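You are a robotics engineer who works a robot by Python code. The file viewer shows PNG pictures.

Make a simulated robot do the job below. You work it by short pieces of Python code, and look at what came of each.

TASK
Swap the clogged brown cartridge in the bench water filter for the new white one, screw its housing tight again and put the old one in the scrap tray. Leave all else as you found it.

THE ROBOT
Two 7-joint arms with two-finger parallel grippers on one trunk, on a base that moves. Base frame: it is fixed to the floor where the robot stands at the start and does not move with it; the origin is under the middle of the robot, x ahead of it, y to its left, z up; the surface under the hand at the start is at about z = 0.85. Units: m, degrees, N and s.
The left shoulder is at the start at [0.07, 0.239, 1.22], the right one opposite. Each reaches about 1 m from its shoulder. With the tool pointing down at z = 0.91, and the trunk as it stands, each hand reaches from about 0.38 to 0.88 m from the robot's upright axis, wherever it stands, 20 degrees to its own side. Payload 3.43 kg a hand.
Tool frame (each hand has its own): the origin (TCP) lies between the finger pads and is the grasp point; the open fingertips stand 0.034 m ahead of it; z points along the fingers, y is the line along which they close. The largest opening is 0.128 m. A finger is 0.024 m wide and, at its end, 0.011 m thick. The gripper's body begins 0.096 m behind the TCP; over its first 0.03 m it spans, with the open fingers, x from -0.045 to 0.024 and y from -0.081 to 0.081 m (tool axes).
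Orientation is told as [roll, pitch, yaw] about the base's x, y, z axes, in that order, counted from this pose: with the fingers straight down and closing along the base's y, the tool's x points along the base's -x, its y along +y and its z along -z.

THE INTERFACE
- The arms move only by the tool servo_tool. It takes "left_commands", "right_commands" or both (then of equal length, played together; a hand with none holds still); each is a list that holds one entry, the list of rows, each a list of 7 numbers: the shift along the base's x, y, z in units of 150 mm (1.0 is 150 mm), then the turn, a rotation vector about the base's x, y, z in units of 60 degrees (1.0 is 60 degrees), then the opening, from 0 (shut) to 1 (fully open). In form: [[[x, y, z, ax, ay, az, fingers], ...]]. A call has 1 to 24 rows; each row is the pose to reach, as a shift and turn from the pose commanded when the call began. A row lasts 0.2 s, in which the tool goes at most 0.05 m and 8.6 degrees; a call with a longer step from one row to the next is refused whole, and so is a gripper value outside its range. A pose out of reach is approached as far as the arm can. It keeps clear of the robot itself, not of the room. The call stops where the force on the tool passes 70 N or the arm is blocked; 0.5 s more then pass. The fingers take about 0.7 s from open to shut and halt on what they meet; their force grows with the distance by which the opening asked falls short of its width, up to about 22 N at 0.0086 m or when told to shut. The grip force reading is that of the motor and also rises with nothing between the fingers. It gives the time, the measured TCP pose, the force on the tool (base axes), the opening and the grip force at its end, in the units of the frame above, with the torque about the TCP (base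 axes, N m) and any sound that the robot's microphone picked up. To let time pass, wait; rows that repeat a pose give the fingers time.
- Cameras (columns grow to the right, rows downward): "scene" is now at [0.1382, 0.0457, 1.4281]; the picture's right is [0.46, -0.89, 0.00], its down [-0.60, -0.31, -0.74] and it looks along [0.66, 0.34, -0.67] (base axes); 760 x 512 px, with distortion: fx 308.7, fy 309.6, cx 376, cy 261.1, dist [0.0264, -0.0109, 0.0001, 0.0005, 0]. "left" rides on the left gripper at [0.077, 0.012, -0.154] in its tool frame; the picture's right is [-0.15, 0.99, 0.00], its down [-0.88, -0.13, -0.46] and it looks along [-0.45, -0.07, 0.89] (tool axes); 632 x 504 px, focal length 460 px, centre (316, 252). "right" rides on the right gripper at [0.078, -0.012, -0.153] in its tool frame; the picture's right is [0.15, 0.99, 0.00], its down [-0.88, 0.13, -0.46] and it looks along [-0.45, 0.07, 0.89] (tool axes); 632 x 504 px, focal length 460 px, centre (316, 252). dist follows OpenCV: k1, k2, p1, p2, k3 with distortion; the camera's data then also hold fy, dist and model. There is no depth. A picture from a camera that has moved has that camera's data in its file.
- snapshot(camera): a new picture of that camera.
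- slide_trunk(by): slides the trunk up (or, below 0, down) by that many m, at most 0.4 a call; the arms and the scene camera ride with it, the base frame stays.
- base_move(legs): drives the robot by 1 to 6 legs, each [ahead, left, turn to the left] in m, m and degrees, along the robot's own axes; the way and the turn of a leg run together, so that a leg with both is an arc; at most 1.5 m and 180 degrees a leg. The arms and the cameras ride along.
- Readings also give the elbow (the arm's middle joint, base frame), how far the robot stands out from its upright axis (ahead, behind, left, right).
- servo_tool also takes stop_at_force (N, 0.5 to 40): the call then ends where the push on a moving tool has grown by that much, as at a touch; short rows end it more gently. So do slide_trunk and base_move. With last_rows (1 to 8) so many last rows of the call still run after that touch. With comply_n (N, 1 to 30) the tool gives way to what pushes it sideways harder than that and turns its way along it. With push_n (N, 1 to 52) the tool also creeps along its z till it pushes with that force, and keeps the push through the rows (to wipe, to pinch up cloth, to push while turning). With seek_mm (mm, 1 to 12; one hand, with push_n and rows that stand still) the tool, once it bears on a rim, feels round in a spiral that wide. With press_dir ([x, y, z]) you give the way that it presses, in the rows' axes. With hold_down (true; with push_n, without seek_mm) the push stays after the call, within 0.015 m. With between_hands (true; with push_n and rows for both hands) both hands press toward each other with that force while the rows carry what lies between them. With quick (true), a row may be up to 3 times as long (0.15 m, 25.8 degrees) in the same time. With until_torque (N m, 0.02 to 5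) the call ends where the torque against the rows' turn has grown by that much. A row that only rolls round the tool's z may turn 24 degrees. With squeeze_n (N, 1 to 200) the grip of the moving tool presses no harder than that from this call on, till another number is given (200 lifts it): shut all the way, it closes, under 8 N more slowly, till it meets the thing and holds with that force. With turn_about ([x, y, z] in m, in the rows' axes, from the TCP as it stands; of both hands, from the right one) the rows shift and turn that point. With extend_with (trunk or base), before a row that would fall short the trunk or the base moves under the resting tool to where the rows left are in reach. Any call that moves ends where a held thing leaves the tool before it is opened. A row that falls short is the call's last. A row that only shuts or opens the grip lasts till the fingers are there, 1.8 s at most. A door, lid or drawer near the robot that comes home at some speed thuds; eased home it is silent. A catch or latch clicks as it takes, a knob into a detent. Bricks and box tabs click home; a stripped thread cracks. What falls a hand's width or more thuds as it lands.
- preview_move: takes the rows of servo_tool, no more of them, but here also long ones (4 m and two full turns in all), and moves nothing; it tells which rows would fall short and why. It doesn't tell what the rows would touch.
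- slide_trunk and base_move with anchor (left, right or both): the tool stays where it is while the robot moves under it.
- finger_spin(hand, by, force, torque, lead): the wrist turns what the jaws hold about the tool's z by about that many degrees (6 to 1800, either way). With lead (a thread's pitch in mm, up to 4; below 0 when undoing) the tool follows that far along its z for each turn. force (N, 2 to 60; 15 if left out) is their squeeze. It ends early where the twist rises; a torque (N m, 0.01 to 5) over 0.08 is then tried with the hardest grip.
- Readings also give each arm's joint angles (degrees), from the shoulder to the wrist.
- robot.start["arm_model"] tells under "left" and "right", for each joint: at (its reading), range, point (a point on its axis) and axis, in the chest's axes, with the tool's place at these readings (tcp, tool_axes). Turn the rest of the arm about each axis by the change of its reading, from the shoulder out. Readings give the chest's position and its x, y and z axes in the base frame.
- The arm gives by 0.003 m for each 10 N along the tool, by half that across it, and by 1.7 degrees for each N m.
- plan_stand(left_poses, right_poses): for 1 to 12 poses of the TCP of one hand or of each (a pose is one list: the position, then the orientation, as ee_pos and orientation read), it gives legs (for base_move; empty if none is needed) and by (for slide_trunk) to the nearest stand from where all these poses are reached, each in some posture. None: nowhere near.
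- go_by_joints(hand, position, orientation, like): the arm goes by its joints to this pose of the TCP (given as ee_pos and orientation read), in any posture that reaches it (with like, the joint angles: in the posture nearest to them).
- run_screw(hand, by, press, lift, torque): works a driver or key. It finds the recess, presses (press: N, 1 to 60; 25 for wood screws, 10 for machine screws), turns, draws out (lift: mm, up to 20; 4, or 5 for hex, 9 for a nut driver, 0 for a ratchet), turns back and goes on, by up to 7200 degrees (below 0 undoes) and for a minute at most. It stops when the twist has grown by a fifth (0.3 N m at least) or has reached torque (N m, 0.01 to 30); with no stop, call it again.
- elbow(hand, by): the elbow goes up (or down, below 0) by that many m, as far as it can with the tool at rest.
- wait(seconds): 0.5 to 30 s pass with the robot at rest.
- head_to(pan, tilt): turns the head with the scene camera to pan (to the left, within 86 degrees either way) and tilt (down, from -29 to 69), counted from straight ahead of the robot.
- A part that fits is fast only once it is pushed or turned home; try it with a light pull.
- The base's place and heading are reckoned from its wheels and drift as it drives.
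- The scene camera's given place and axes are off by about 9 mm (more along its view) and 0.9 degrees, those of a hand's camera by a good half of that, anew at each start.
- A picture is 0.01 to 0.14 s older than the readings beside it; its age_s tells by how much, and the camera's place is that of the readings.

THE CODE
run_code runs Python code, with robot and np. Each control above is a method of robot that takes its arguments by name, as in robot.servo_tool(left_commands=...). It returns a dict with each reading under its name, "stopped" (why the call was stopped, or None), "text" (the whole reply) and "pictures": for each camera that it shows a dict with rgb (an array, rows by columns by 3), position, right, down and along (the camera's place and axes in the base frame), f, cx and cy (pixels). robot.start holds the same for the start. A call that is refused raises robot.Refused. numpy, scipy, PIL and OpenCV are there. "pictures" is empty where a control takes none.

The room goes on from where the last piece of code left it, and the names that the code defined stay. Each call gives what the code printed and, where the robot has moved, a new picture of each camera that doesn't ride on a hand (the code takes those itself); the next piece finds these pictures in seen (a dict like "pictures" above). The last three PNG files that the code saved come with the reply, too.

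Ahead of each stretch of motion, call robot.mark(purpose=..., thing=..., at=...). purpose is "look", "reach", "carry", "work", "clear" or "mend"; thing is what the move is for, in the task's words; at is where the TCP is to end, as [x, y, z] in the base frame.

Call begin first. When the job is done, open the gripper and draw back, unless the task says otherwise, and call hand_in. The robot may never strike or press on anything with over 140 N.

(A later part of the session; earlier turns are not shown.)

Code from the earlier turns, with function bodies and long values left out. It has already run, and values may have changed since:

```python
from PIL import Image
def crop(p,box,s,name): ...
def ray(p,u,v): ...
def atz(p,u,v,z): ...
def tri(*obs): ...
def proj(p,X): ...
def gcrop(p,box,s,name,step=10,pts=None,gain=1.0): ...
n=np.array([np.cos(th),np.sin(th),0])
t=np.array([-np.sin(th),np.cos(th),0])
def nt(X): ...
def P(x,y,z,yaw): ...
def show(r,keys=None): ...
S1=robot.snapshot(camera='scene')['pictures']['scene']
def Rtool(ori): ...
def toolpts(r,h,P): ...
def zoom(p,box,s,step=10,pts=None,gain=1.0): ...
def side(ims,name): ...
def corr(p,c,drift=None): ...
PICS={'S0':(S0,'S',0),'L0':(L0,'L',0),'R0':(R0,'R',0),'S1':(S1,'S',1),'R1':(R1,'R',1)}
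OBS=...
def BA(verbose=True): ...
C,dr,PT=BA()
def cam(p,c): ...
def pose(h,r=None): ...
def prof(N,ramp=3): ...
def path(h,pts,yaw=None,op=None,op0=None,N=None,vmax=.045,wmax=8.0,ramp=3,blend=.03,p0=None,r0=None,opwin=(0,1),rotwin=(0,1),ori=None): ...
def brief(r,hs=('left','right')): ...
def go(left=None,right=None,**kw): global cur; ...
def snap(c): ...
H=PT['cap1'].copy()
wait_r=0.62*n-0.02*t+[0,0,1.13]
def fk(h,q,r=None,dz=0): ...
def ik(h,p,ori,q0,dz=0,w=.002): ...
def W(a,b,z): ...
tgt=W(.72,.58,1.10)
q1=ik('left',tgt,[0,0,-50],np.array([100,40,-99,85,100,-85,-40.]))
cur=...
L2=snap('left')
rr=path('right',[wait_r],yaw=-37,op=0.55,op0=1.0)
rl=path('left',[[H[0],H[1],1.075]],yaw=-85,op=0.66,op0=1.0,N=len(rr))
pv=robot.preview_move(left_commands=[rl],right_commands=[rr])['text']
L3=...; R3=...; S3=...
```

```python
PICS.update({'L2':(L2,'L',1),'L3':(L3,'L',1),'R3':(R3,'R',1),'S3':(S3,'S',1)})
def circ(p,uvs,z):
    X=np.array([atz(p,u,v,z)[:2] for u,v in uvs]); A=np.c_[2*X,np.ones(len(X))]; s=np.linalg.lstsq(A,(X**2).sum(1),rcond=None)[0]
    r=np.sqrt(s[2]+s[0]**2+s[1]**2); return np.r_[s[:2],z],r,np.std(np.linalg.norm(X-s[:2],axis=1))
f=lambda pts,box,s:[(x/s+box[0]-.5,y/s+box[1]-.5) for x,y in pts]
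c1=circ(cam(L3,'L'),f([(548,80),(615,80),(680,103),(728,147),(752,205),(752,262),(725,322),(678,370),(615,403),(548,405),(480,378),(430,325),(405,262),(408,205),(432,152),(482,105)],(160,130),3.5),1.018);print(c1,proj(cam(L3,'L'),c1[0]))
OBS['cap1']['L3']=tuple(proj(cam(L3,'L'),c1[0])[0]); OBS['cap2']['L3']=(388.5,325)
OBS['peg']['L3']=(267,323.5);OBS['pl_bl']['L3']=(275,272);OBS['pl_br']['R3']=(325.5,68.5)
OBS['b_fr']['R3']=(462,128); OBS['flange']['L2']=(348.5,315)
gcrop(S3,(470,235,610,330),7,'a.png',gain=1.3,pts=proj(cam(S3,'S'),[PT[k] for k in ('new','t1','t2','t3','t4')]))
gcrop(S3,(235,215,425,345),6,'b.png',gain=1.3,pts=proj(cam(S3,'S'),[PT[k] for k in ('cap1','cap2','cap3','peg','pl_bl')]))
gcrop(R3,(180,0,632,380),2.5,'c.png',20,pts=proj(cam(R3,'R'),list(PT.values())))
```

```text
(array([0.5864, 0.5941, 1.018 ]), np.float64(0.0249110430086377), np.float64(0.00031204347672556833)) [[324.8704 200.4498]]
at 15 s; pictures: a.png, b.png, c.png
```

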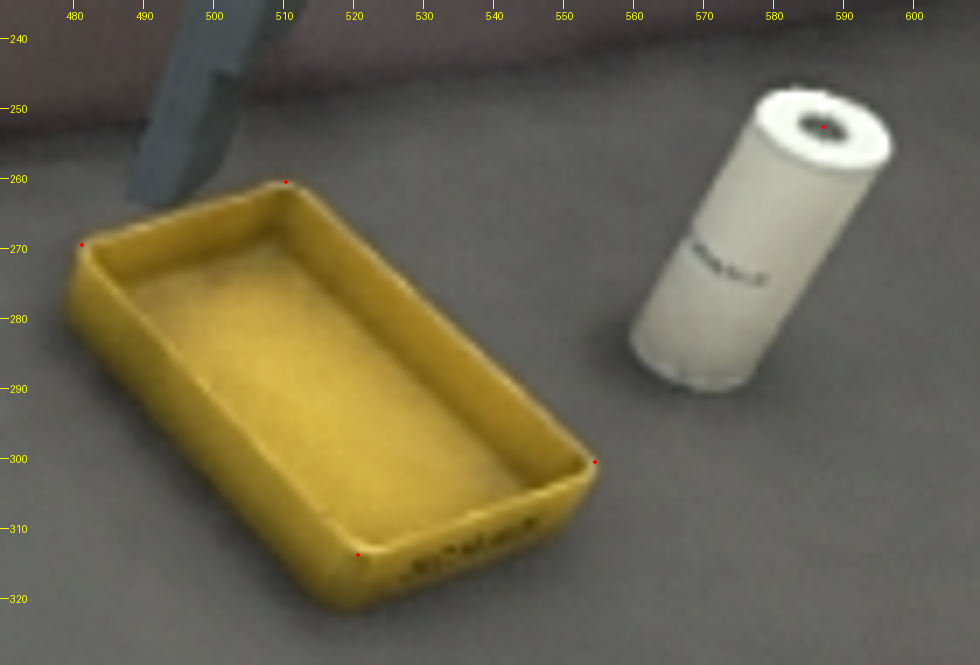

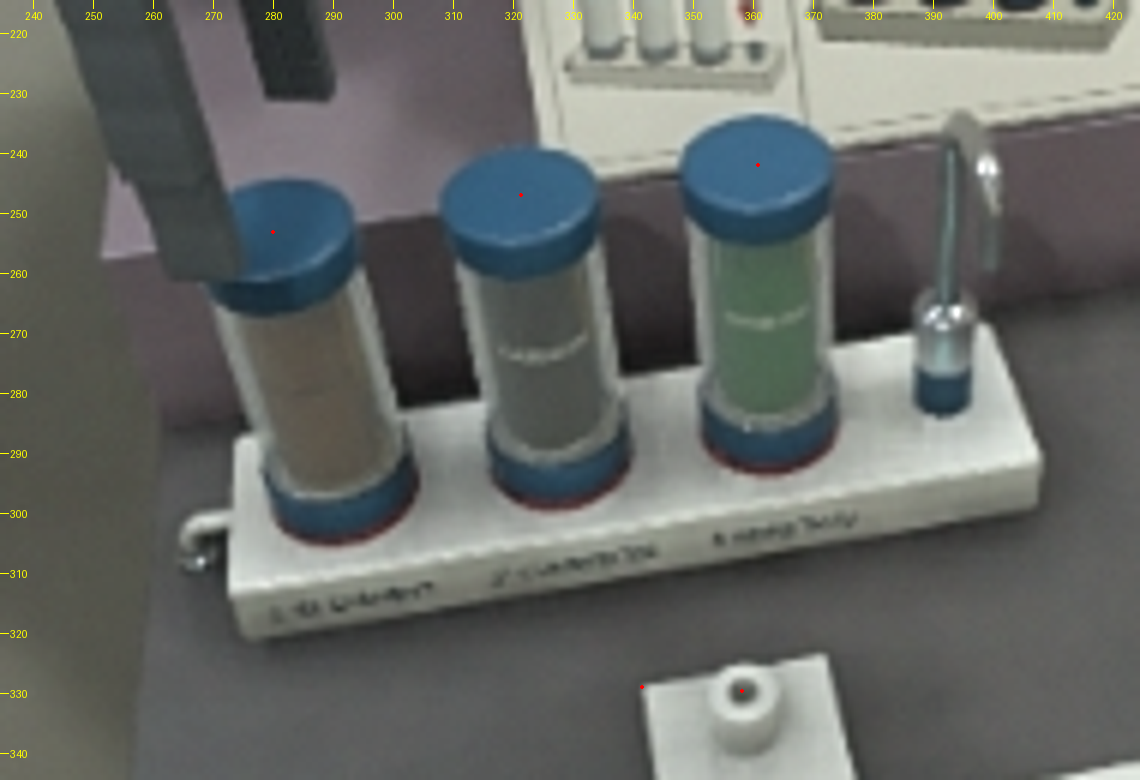

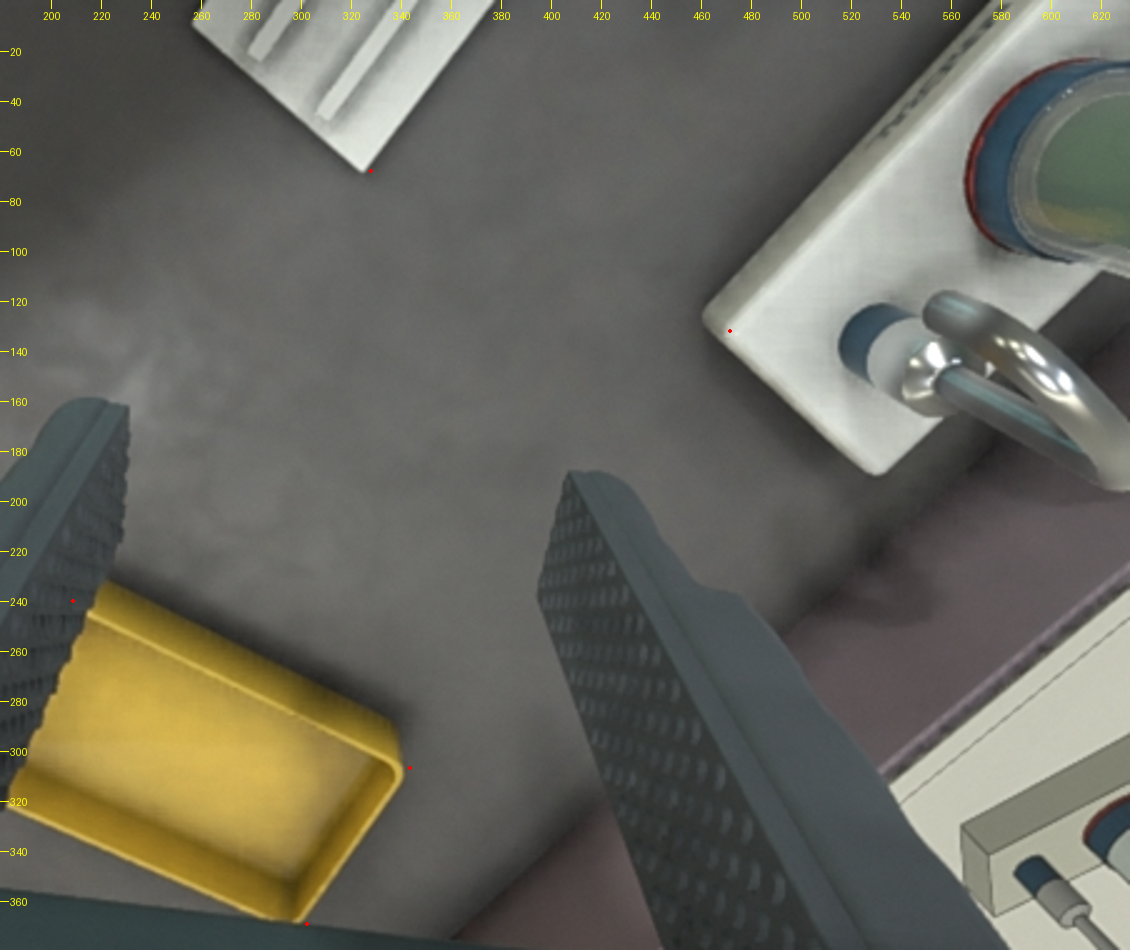

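```python
OBS['b_fr']['R3']=(469,131);OBS['new']['S3']=(587,252.8);OBS['t4']['R3']=(340.5,308);OBS['t3']['R3']=(298,369)
OBS['cap2']['S3']=(321.2,247.2);OBS['cap3']['S3']=(360.6,241.8);OBS['peg']['S3']=(358.3,329.7)
C,dr,PT=BA()
c1=circ(cam(L3,'L'),f([(548,80),(615,80),(680,103),(728,147),(752,205),(752,262),(725,322),(678,370),(615,403),(548,405),(480,378),(430,325),(405,262),(408,205),(432,152),(482,105)],(160,130),3.5),PT['cap1'][2]);print(c1)
H=c1[0].copy()
rl=path('left',[[H[0],H[1],H[2]-0.010]],yaw=-85,op=0.58,op0=0.66,vmax=.025)
rl+=[rl[-1][:6]+[0.0]]
go(left=rl)
L4=snap('left'); st4=cur
gcrop(L4,(130,90,530,420),2.5,'a.png',20,gain=1.5)
```

```text
cost 27.80132977656157 drift [-0.0009  0.0004 -0.0007]
S [-0.2179 -0.6606  0.1262] [ 0.0029  0.0016 -0.0123 -0.0016]
L [0.3167 0.1939 0.3243] [-0.0058  0.001  -0.0051 -0.0002]
R [0.2586 0.1611 0.022 ] [-0.0007  0.006   0.0113 -0.0002]
cap1 [0.5862 0.5945 1.0177] [0.0005 0.0005 0.0012]
cap2 [0.6186 0.5161 1.0183] [0.0006 0.0006 0.001 ]
cap3 [0.6489 0.4376 1.0193] [0.0012 0.0007 0.0016]
peg [0.5259 0.4208 0.8774] [0.0009 0.0008 0.0016]
pl_bl [0.5362 0.4632 0.8542] [0.0008 0.0008 0.0017]
pl_fl [0.4075 0.4086 0.8522] [0.001  0.001  0.0018]
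pl_br [0.553  0.2426 0.8533] [0.001  0.0009 0.0019]
new [ 0.7782 -0.0703  0.9569] [0.003  0.0018 0.0034]
b_fr [0.6534 0.3267 0.8791] [0.0011 0.001  0.0016]
b_fl [0.53   0.6183 0.8829] [0.0011 0.0009 0.0027]
flange [0.569  0.6586 0.851 ] [0.0011 0.0009 0.0023]
t1 [0.6293 0.0744 0.8832] [0.0017 0.0013 0.0033]
t2 [ 0.6804 -0.0051  0.886 ] [0.0021 0.0014 0.0035]
t3 [0.8065 0.0732 0.8835] [0.0026 0.0015 0.0032]
t4 [0.7543 0.1514 0.8878] [0.0019 0.0012 0.0029]
[('cap1', 'L0', array([-1.2,  1.8])), ('fix', 'R0', array([0. , 1.3])), ('fix', 'R0', array([-0.1, -1.5])), ('fix', 'R0', array([-0.6,  1.4])), ('fix', 'L0', array([0.6, 1.5]))]
(array([0.5864, 0.5942, 1.0177]), np.float64(0.024925391636956524), np.float64(0.00030927098535797116))
t 16.9 stopped: None
left [0.586, 0.595, 1.007] [0.0, 0.0, -85.3] F [0.8, -0.6, 0.9] T [0.01, 0.54, 0.0] w 0.0556 21.6 j [97.7, 22.5, -97.8, 88.3, 97.0, -85.3, -42.6]
>> left joints allow a turn about the tool's z of: [130.0, -230.0]
at 17 s; pictures: scene, a.png
```

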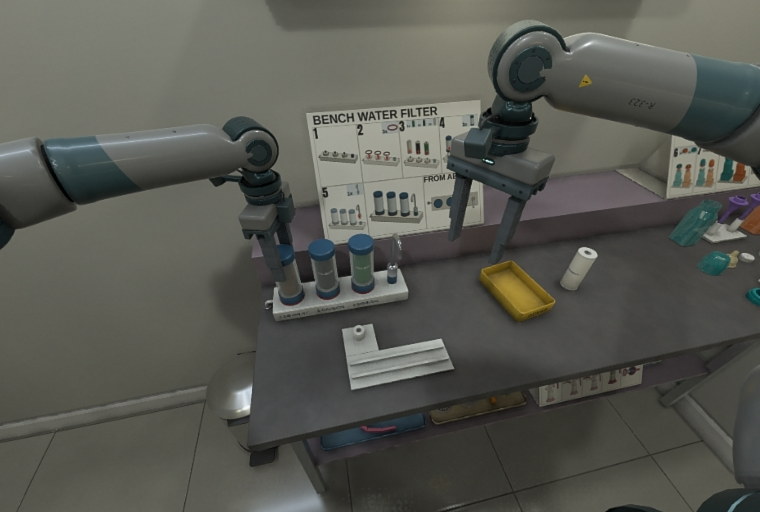

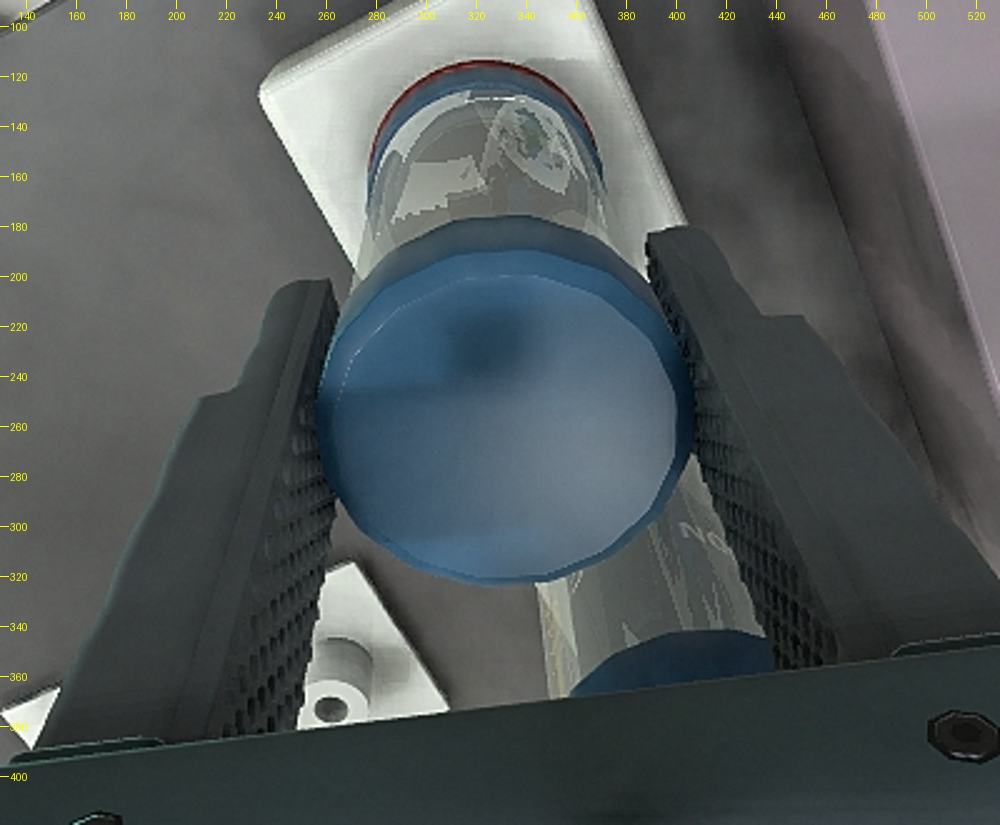

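```python
ring=f([(372,160),(385,120),(410,88),(445,66),(485,60),(525,68),(560,90),(585,122),(600,160)],(130,90),2.5)
for z in (0.882,0.885): print(circ(cam(L4,'L'),ring,z))
robot.mark(purpose='work',thing='housing of the brown cartridge',at=[float(H[0]),float(H[1]),1.008])
go(left=[[0,0,0,0,0,a/60,0] for a in (2,4,6,8)],until_torque=1.5)
L5=snap('left')
side([zoom(L4,(200,90,450,340),2.4,20,gain=1.5),zoom(L5,(200,90,450,340),2.4,20,gain=1.5)],'a.png')
```

```text
(array([0.5868, 0.5949, 0.882 ]), np.float64(0.028586993121752974), np.float64(0.0002914682362755829))
(array([0.5868, 0.5957, 0.885 ]), np.float64(0.02828448769056523), np.float64(0.0002883839411168573))
t 18.1 stopped: None
left [0.5862, 0.595, 1.007] [0.0, 0.1, -77.3] F [-1.3, -2.7, -0.3] T [0.11, -0.58, 0.02] w 0.0556 22.3 j [97.7, 22.4, -97.8, 88.2, 97.0, -85.3, -34.7]
>> left joints allow a turn about the tool's z of: [130.0, -210.0]
at 18 s; pictures: scene, a.png
```

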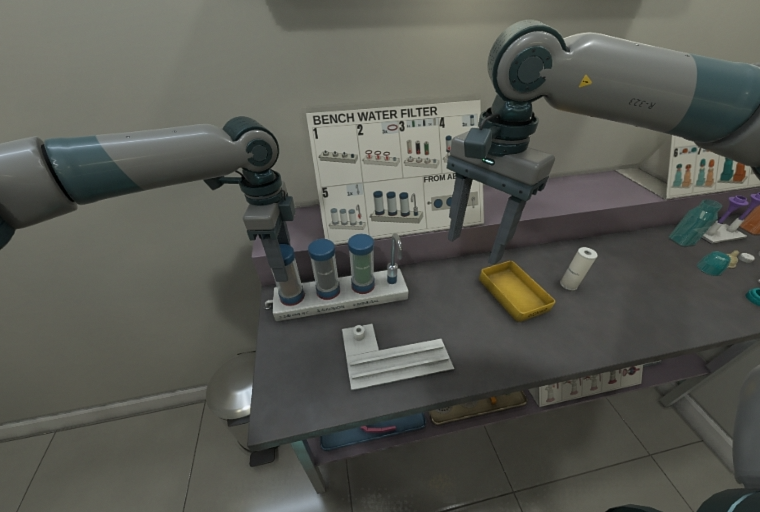

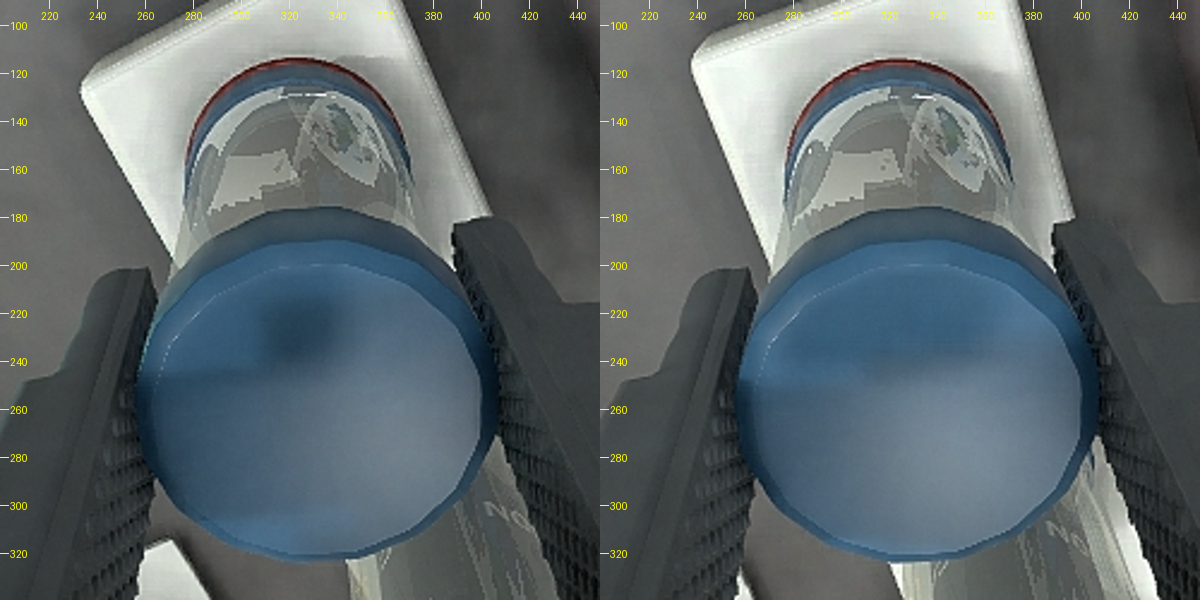

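```python
cur=robot.finger_spin(hand='left',by=-1080,force=20,torque=1.0,lead=-3); brief(cur,['left'])
L6=snap('left');S6=snap('scene');st6=cur
side([zoom(L6,(200,90,450,340),2.4,20,gain=1.5),zoom(S6,(240,220,340,330),5.5,gain=1.5)],'a.png')
```

```text
t 88.8 stopped: None
left [0.5856, 0.5948, 1.0168] [1.0, -0.8, 102.6] F [-0.4, -0.3, 0.4] T [0.01, 0.01, 0.0] w 0.0704 0.0 j [78.6, 18.9, -64.9, 87.2, 77.6, -111.3, 143.8]
>> fingers rolled: -1080.0
>> strokes: 7
at 89 s; pictures: scene, a.png
```

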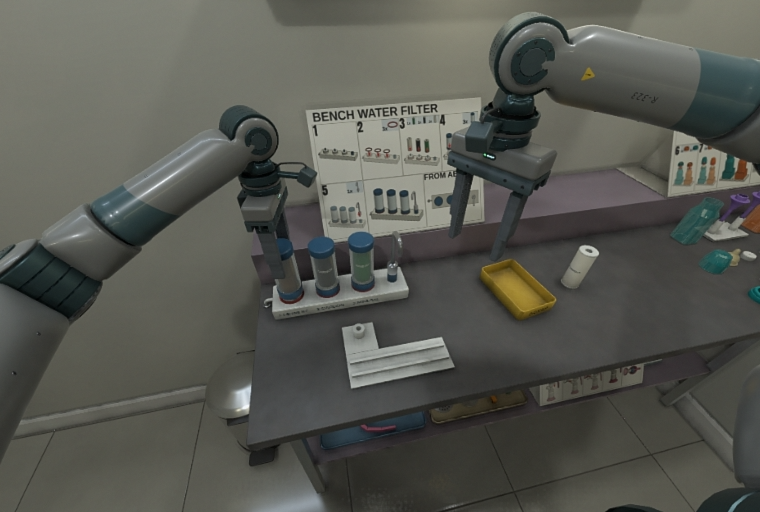

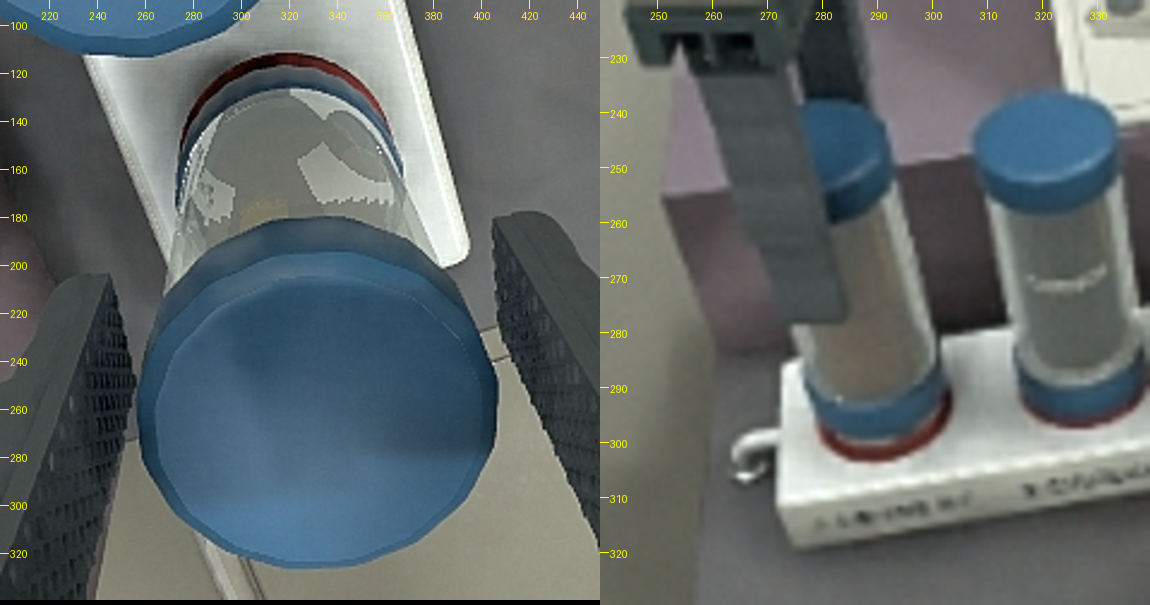

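```python
print(cur['text'])
def bluemask_edge(p,c,rad,lo=0,hi=360):
    pass
def ring3(c,r,z,N=72): 
    a=np.linspace(0,2*np.pi,N,endpoint=False); return np.c_[c[0]+r*np.cos(a),c[1]+r*np.sin(a),np.full(N,z)]
side([zoom(L6,(245,100,420,340),4,20,gain=1.5),zoom(S6,(265,230,310,310),12,5,gain=1.5)],'a.png')
side([zoom(L5,(245,100,420,340),4,20,gain=1.5),zoom(S1,(265,230,310,310),12,5,gain=1.5)],'b.png')
```

```text
clock: 88.8
left_ee_pos: [0.5856, 0.5948, 1.0168]
left_orientation: [1.0, -0.8, 102.6]
left_contact_force: [-0.4, -0.3, 0.4]
left_mean force: [0.11, 0.17, 0.28]
left_torque: [0.01, 0.01, 0.0]
left_gripper_width: 0.0704
left_grip_force: 0.0
left_joint angles: [78.6, 18.9, -64.9, 87.2, 77.6, -111.3, 143.8]
left_elbow: [0.323, 0.7799, 1.1462]
right_ee_pos: [0.577, 0.22, 1.129]
right_orientation: [-0.1, 0.1, -37.0]
right_contact_force: [0.5, -1.0, -0.5]
right_mean force: [-0.02, 0.31, -0.04]
right_torque: [-0.05, 0.0, -0.01]
right_gripper_width: 0.0709
right_grip_force: 0.1
right_joint angles: [107.0, 51.8, -86.1, 118.7, -72.3, 99.8, -51.8]
right_elbow: [0.5455, -0.1097, 1.3017]
trunk travel left (down, up): [-0.693, 0.247]
robot x, y, heading: [0.0127, 0.2711, 22.7]
stands out: [0.722, 0.299, 0.432, 0.628]
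chest position: [0.0211, 0.2722, 1.2121]
chest axes: [[0.9246, 0.3808, -0.0044], [-0.3808, 0.9246, 0.0009], [0.0044, 0.0008, 1.0]]
head pan, tilt: [-11.9, 42.0]
fingers rolled: -1080.0
strokes: 7
at 89 s; pictures: a.png, b.png
```

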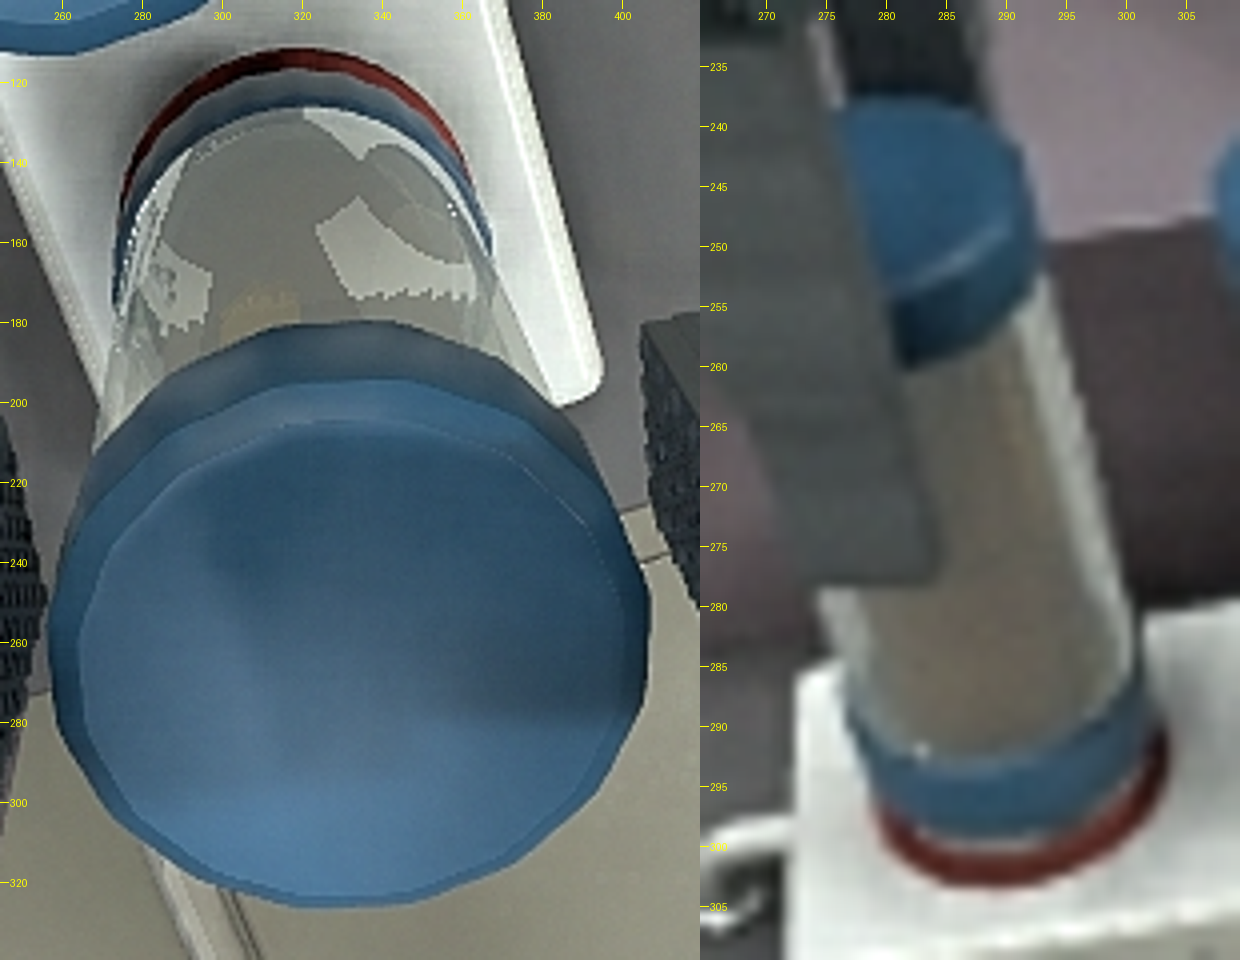

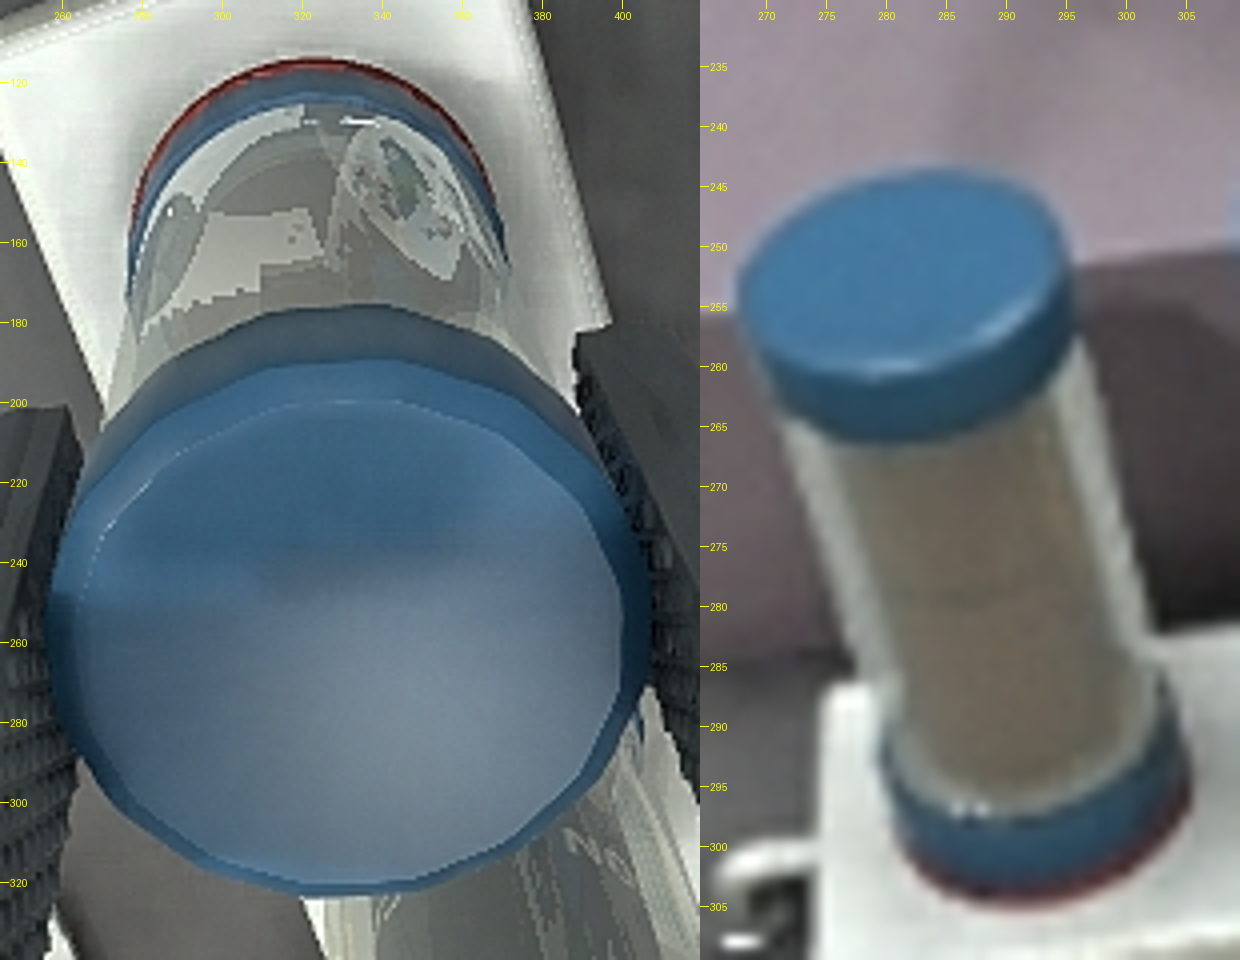

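```python
print(robot.preview_move(left_commands=[path('left',[[H[0],H[1],1.16]],yaw=102.6,op=0)])['text'])
rl=path('left',[[0.5863,0.5947,1.0168]],yaw=102.6,op=0.5,op0=0.55,N=2)
rl+=[rl[-1][:6]+[0.0]]
go(left=rl)
go(left=[[0,0,z/150,0,0,0,0] for z in (2,4,6,8)],stop_at_force=6)
L7=snap('left');S7=snap('scene');st7=cur
side([zoom(L7,(245,100,420,340),4,20,gain=1.5),zoom(S7,(265,230,310,310),12,5,gain=1.5)],'a.png')
```

```text
every row is in reach
t 90.5 stopped: None
left [0.5861, 0.5944, 1.0167] [0.0, 0.2, 102.5] F [-0.7, 1.6, 0.0] T [0.01, -0.03, -0.01] w 0.0556 22.6 j [80.3, 20.2, -67.9, 88.1, 79.6, -107.9, 144.6]
>> left joints allow a turn about the tool's z of: [310.0, -30.0]
t 91.5 stopped: stopped in row 3 (left hand): the force on the tool changed by as much as was asked; the commanded pose now lies on the row's line, as far along as the tool got
left [0.5857, 0.5943, 1.0169] [0.0, 0.2, 102.5] F [0.4, -0.2, -0.6] T [-0.05, -0.07, -0.03] w 0.0556 22.0 j [81.6, 20.6, -69.4, 88.2, 81.0, -106.9, 145.0]
>> left joints allow a turn about the tool's z of: [310.0, -30.0]
>> stopped in row 3 (left hand): the force on the tool changed by as much as was asked; the commanded pose now lies on the row's line, as far along as the tool got
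at 92 s; pictures: scene, a.png
```

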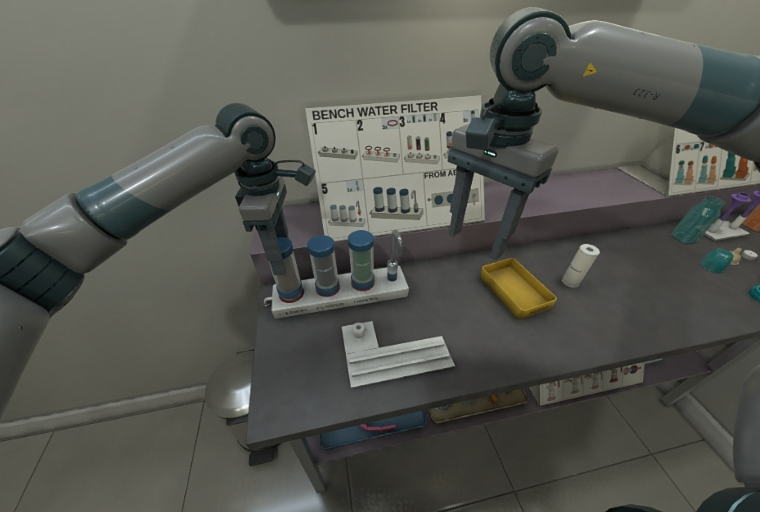

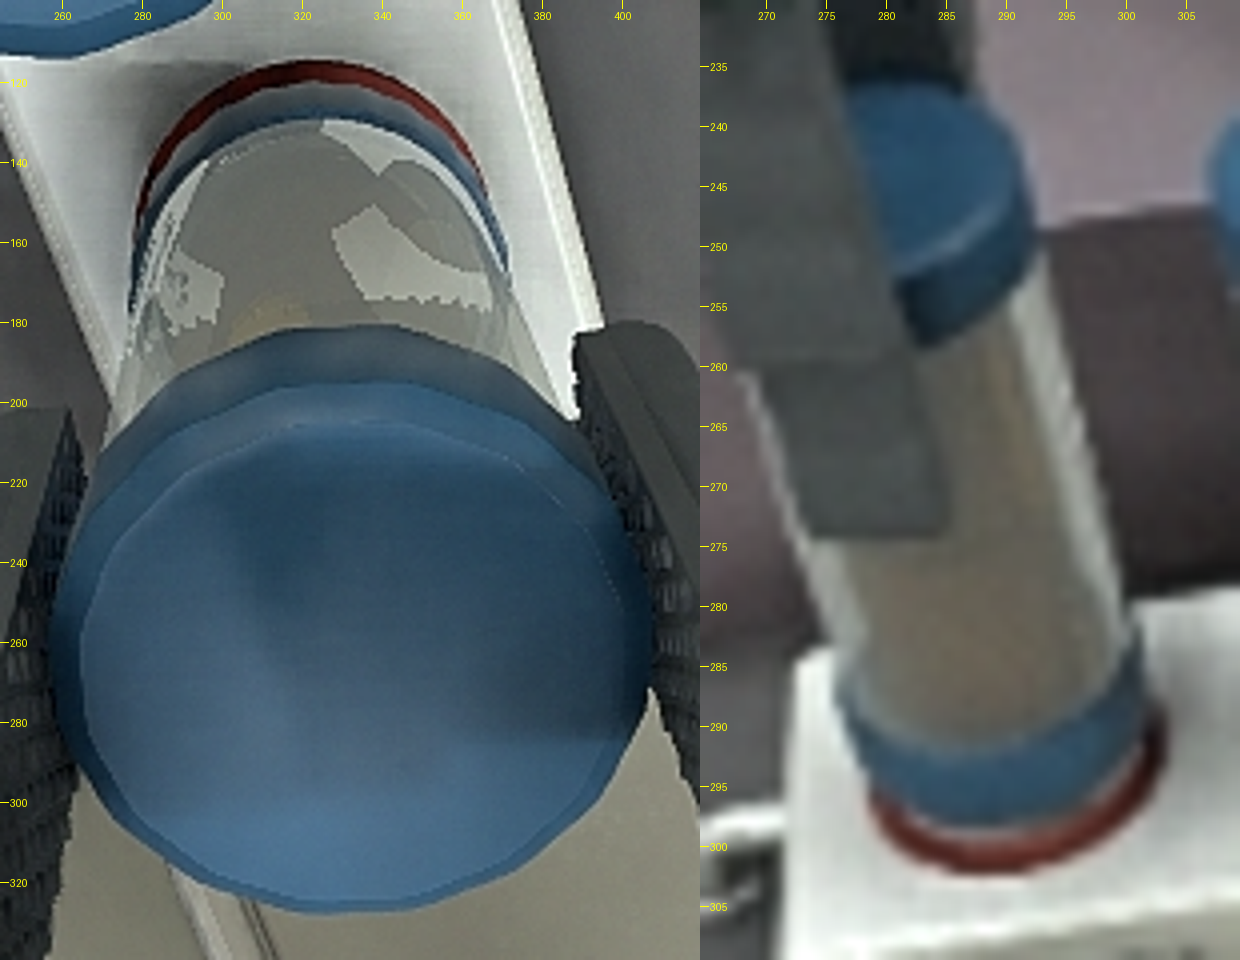

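```python
cur=robot.finger_spin(hand='left',by=-720,force=20,torque=1.0,lead=-3); brief(cur,['left'])
L8=snap('left');S8=snap('scene');st8=cur
side([zoom(L8,(245,100,420,340),4,20,gain=1.5),zoom(S8,(265,230,310,310),12,5,gain=1.5)],'a.png')
```

```text
t 106.8 stopped: it has come off its thread and is still held
left [0.5847, 0.5949, 1.0221] [-0.1, 0.1, 112.6] F [-0.2, -0.3, -0.7] T [0.01, 0.01, -0.01] w 0.0556 22.5 j [80.3, 20.0, -66.1, 88.4, 79.4, -109.7, 154.7]
>> fingers rolled: -190.0
>> strokes: 2
>> stopped: it has come off its thread and is still held
at 107 s; pictures: scene, a.png
```

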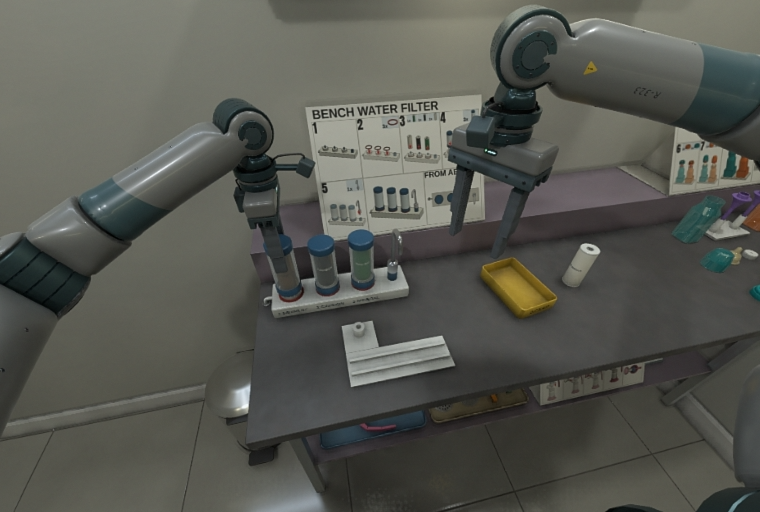

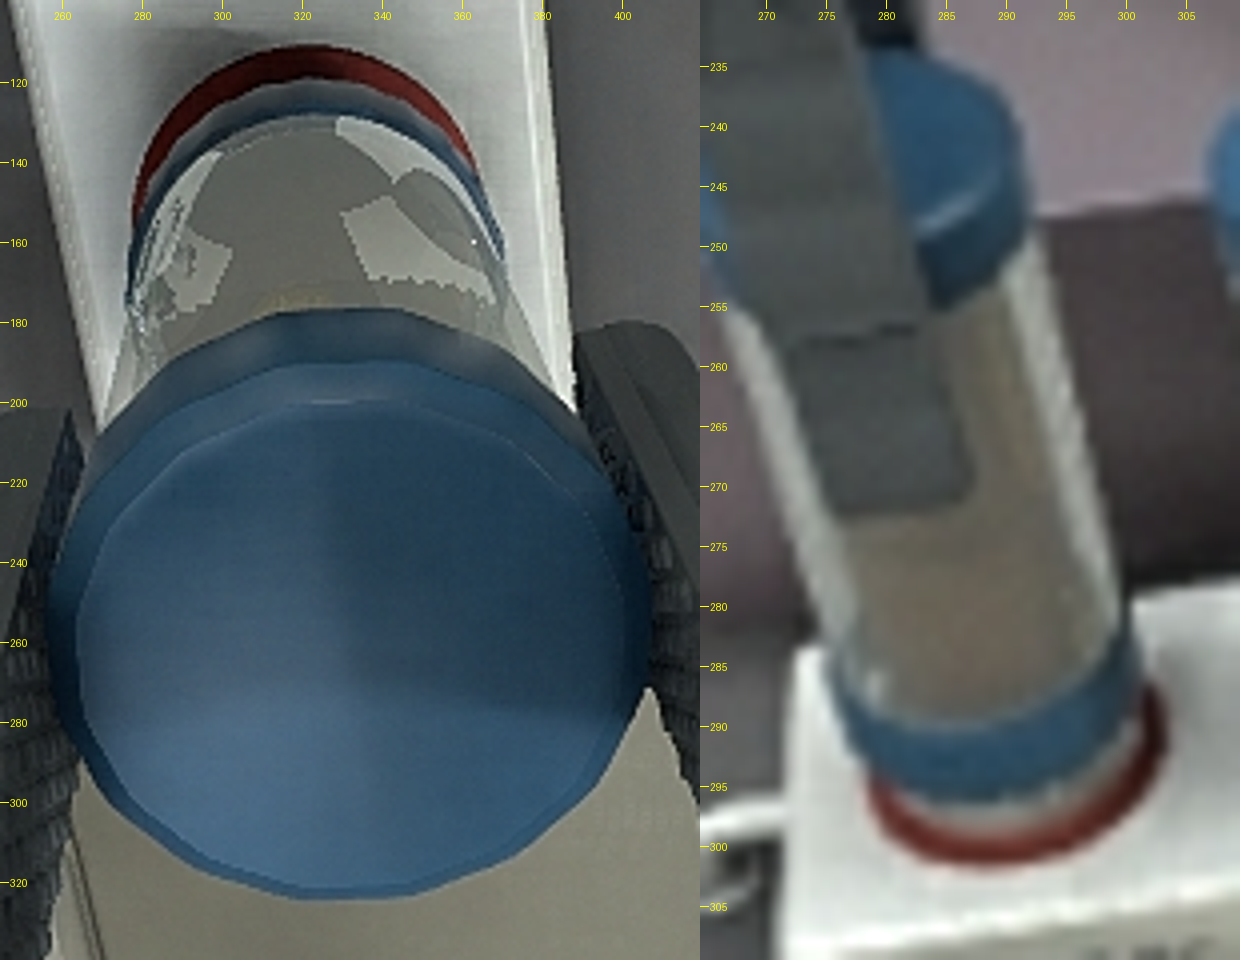

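```python
OFF=pose('left')[0].copy()
rl=path('left',[OFF+[0.0005,0,0.14]],op=0,vmax=.02)
pv=robot.preview_move(left_commands=[rl])['text'];print(len(rl),pv)
robot.mark(purpose='carry',thing='housing',at=[float(x) for x in W(.72,.62,1.16)])
if pv.startswith('every'):
    go(left=rl)
    L9=snap('left');S9=snap('scene');st9=cur
    side([zoom(L9,(225,20,420,340),3,20,gain=1.5),zoom(S9,(245,170,345,320),6.5,10,gain=1.5)],'a.png')
```

```text
10 every row is in reach
t 109.4 stopped: None
left [0.585, 0.5947, 1.1614] [0.0, 0.1, 112.6] F [-0.4, 0.2, 0.0] T [0.01, 0.01, 0.03] w 0.0556 22.0 j [107.3, 20.8, -88.0, 81.4, 104.7, -99.9, 152.5]
>> left joints allow a turn about the tool's z of: [320.0, -20.0]
at 109 s; pictures: scene, a.png
```

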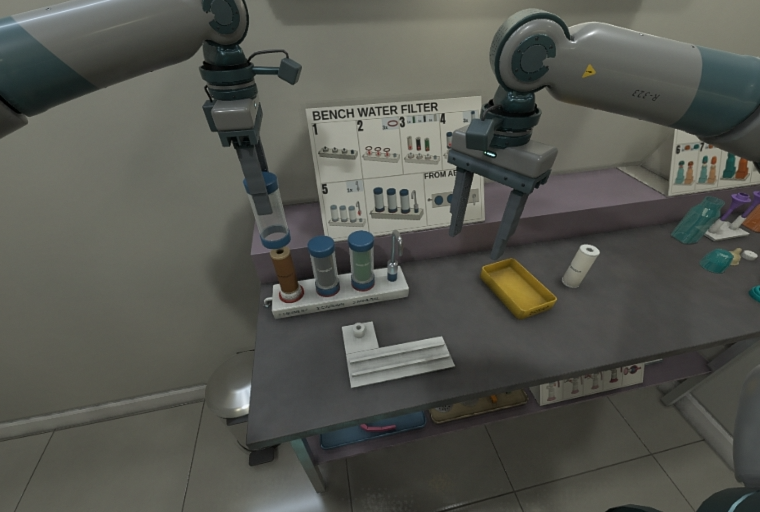

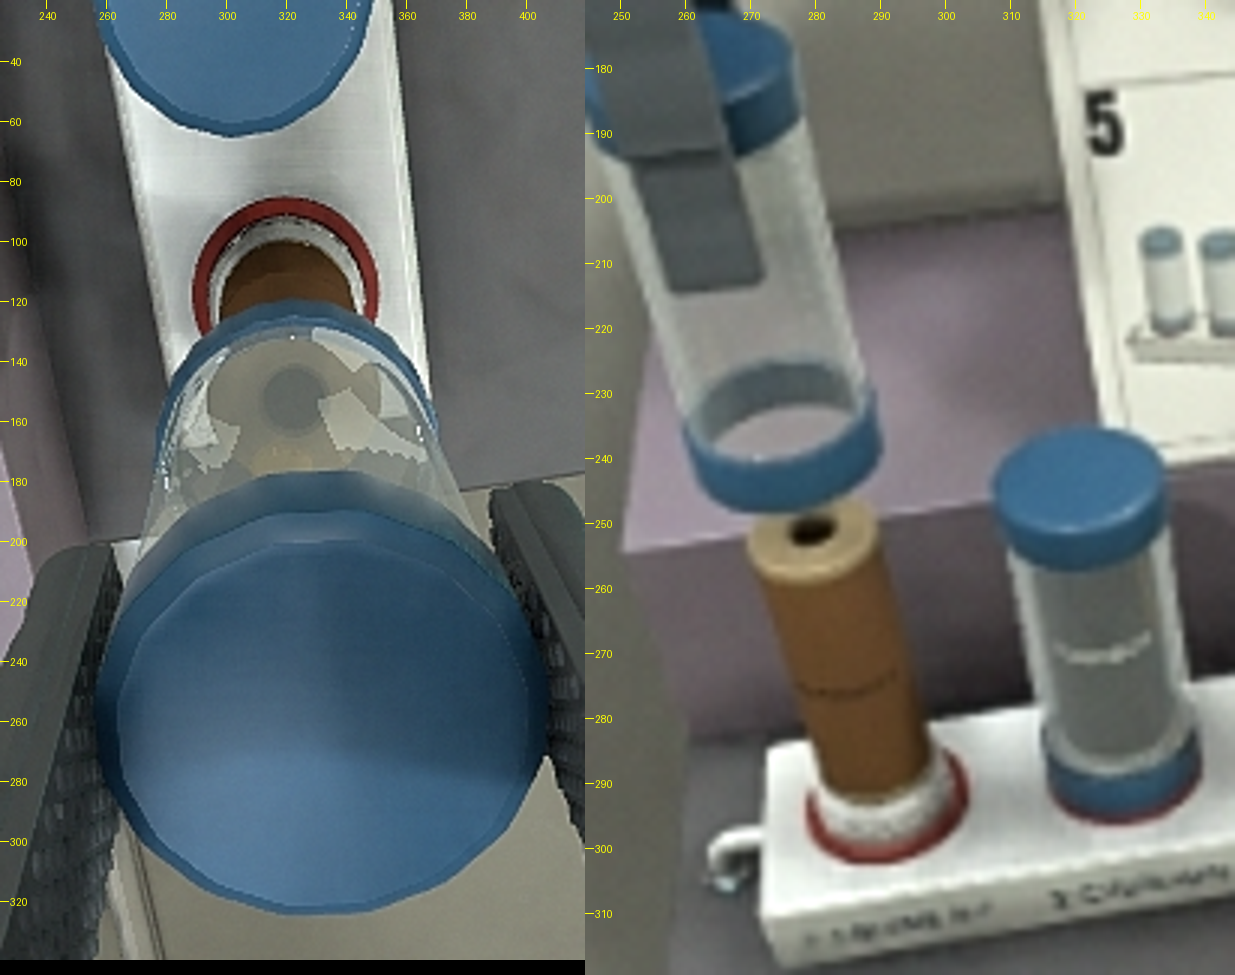

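```python
def onaxis(p,u,v,xy):
    o,d=ray(p,u,v); s=(np.array(xy[:2])-o[:2])@d[:2]/(d[:2]@d[:2]); X=o+s*d; return X,np.linalg.norm(X[:2]-xy[:2])
print('old top',onaxis(cam(S9,'S'),279.3,251,H),onaxis(cam(L9,'L'),322.5,152.5,H))
print('housing bottom',onaxis(cam(S9,'S'),275.5,239.5,H))
park=W(.73,.62,1.16)
rr=path('right',[W(.72,.22,1.12),[H[0],H[1],1.075]],yaw=-37,op=0.5,op0=0.55,blend=.1,vmax=.04)
rl=path('left',[park],op=0,N=len(rr)-3); rl+=[rl[-1]]*3
pv=robot.preview_move(left_commands=[rl],right_commands=[rr])['text'];print(len(rr),pv)
robot.mark(purpose='reach',thing='clogged brown cartridge',at=[float(H[0]),float(H[1]),0.99])
if pv.startswith('every'):
    go(left=rl,right=rr)
    R10=snap('right');S10=snap('scene');st10=cur
    gcrop(R10,(180,60,460,300),4,'a.png',20,pts=proj(cam(R10,'R'),[[H[0],H[1],1.005]]),gain=1.2)
```

```text
old top (array([0.5859, 0.595 , 1.0126]), np.float64(0.0009610795481495896)) (array([0.5881, 0.5947, 1.0152]), np.float64(0.0017883098393592313))
housing bottom (array([0.5854, 0.5957, 1.0429]), np.float64(0.0017857119857773523))
13 every row is in reach
t 113.3 stopped: None
left [0.4328, 0.8552, 1.1604] [-0.1, 0.2, 112.6] F [0.3, 0.2, -0.2] T [0.0, 0.0, -0.04] w 0.0556 22.5 j [107.9, 53.4, -87.1, 91.9, 101.4, -106.3, 130.6]
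right [0.5854, 0.5948, 1.0708] [-0.2, 0.0, -37.1] F [-0.1, 0.1, -0.3] T [0.02, 0.02, -0.03] w 0.0648 0.2 j [100.5, 1.9, -90.7, 70.0, -80.2, 93.1, -52.1]
>> left joints allow a turn about the tool's z of: [300.0, -40.0]
>> right joints allow a turn about the tool's z of: [230.0, -120.0]
at 113 s; pictures: scene, a.png
```

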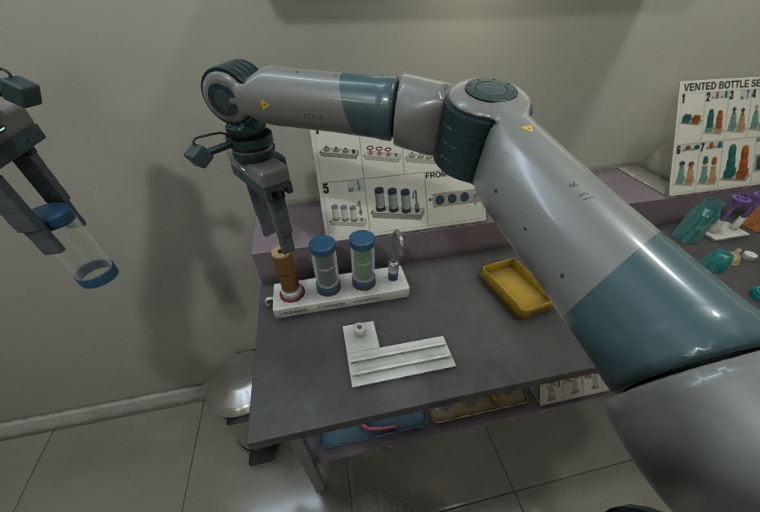

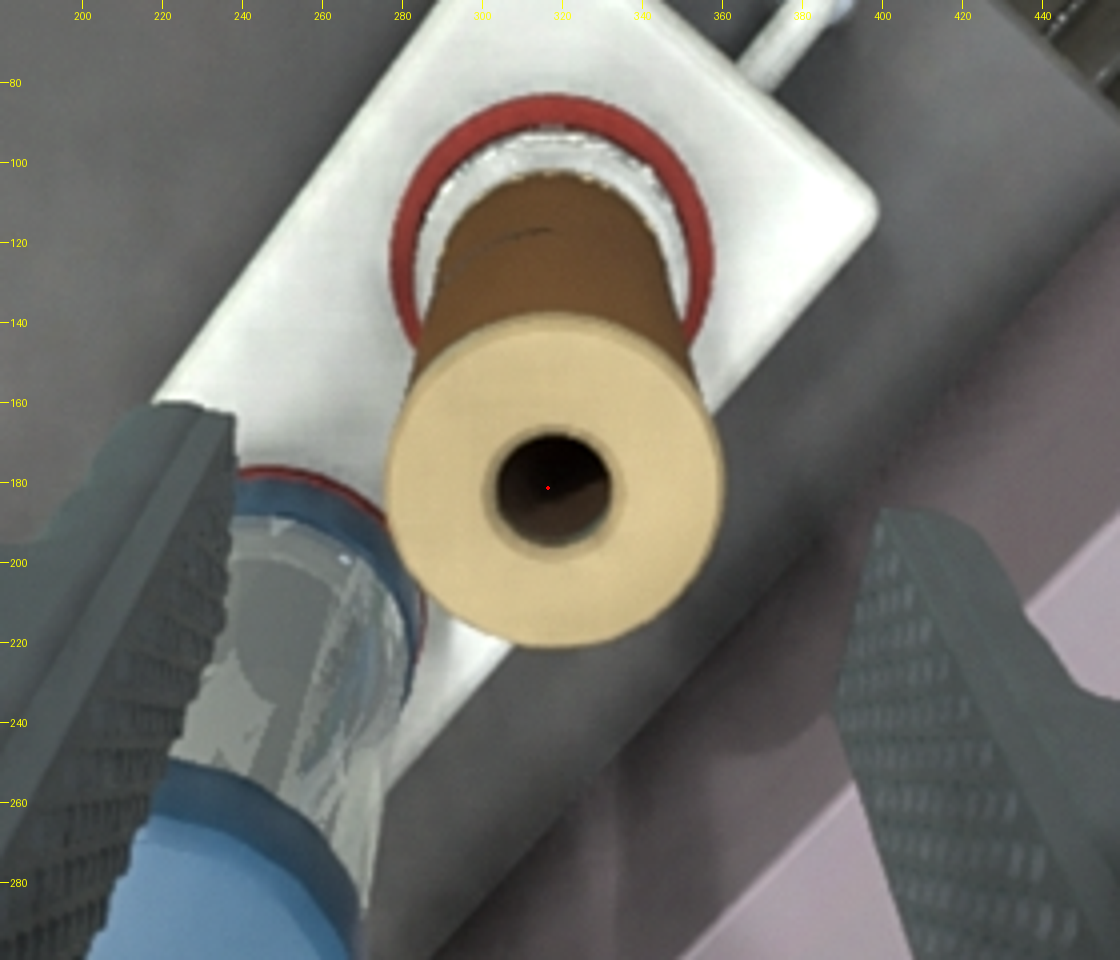

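```python
R10c=cam(R10,'R')
print(atz(R10c,317.5,182,1.012), tri((R10c,317.5,182),(cam(S9,'S'),279.3,251)))
print(circ(R10c,f([(391,270),(400,215),(430,155),(485,108),(553,94),(620,108),(675,155),(705,215),(713,270)],(180,60),4),0.883))
print(circ(R10c,f([(386,490),(410,580),(470,630),(555,648),(640,630),(700,575),(724,490)],(180,60),4),1.011))
Cx=atz(R10c,317.5,182,1.012)
rr=path('right',[[Cx[0],Cx[1],0.996]],yaw=-37,op=0.44,op0=0.5,vmax=.025); rr+=[rr[-1][:6]+[0.0]]
go(right=rr)
R11=snap('right');S11=snap('scene');st11=cur
gcrop(R11,(180,60,460,340),3.5,'a.png',20,gain=1.2)
```

```text
[0.5848 0.5955 1.012 ] (array([0.5852, 0.5952, 1.0126]), [0.0006331306208552477, 0.0006331306208550785])
(array([0.5854, 0.5958, 0.883 ]), np.float64(0.0285023300546018), np.float64(0.0002669577215127998))
(array([0.5858, 0.5954, 1.011 ]), np.float64(0.01979740345493038), np.float64(0.0002448996096701922))
t 115.6 stopped: None
right [0.5851, 0.5941, 0.9988] [0.0, 0.0, -37.0] F [-0.1, 0.0, 0.8] T [-0.03, 0.01, -0.01] w 0.0388 22.3 j [95.2, 2.4, -93.6, 72.3, -84.3, 88.2, -51.0]
>> right joints allow a turn about the tool's z of: [240.0, -120.0]
at 116 s; pictures: scene, a.png
```

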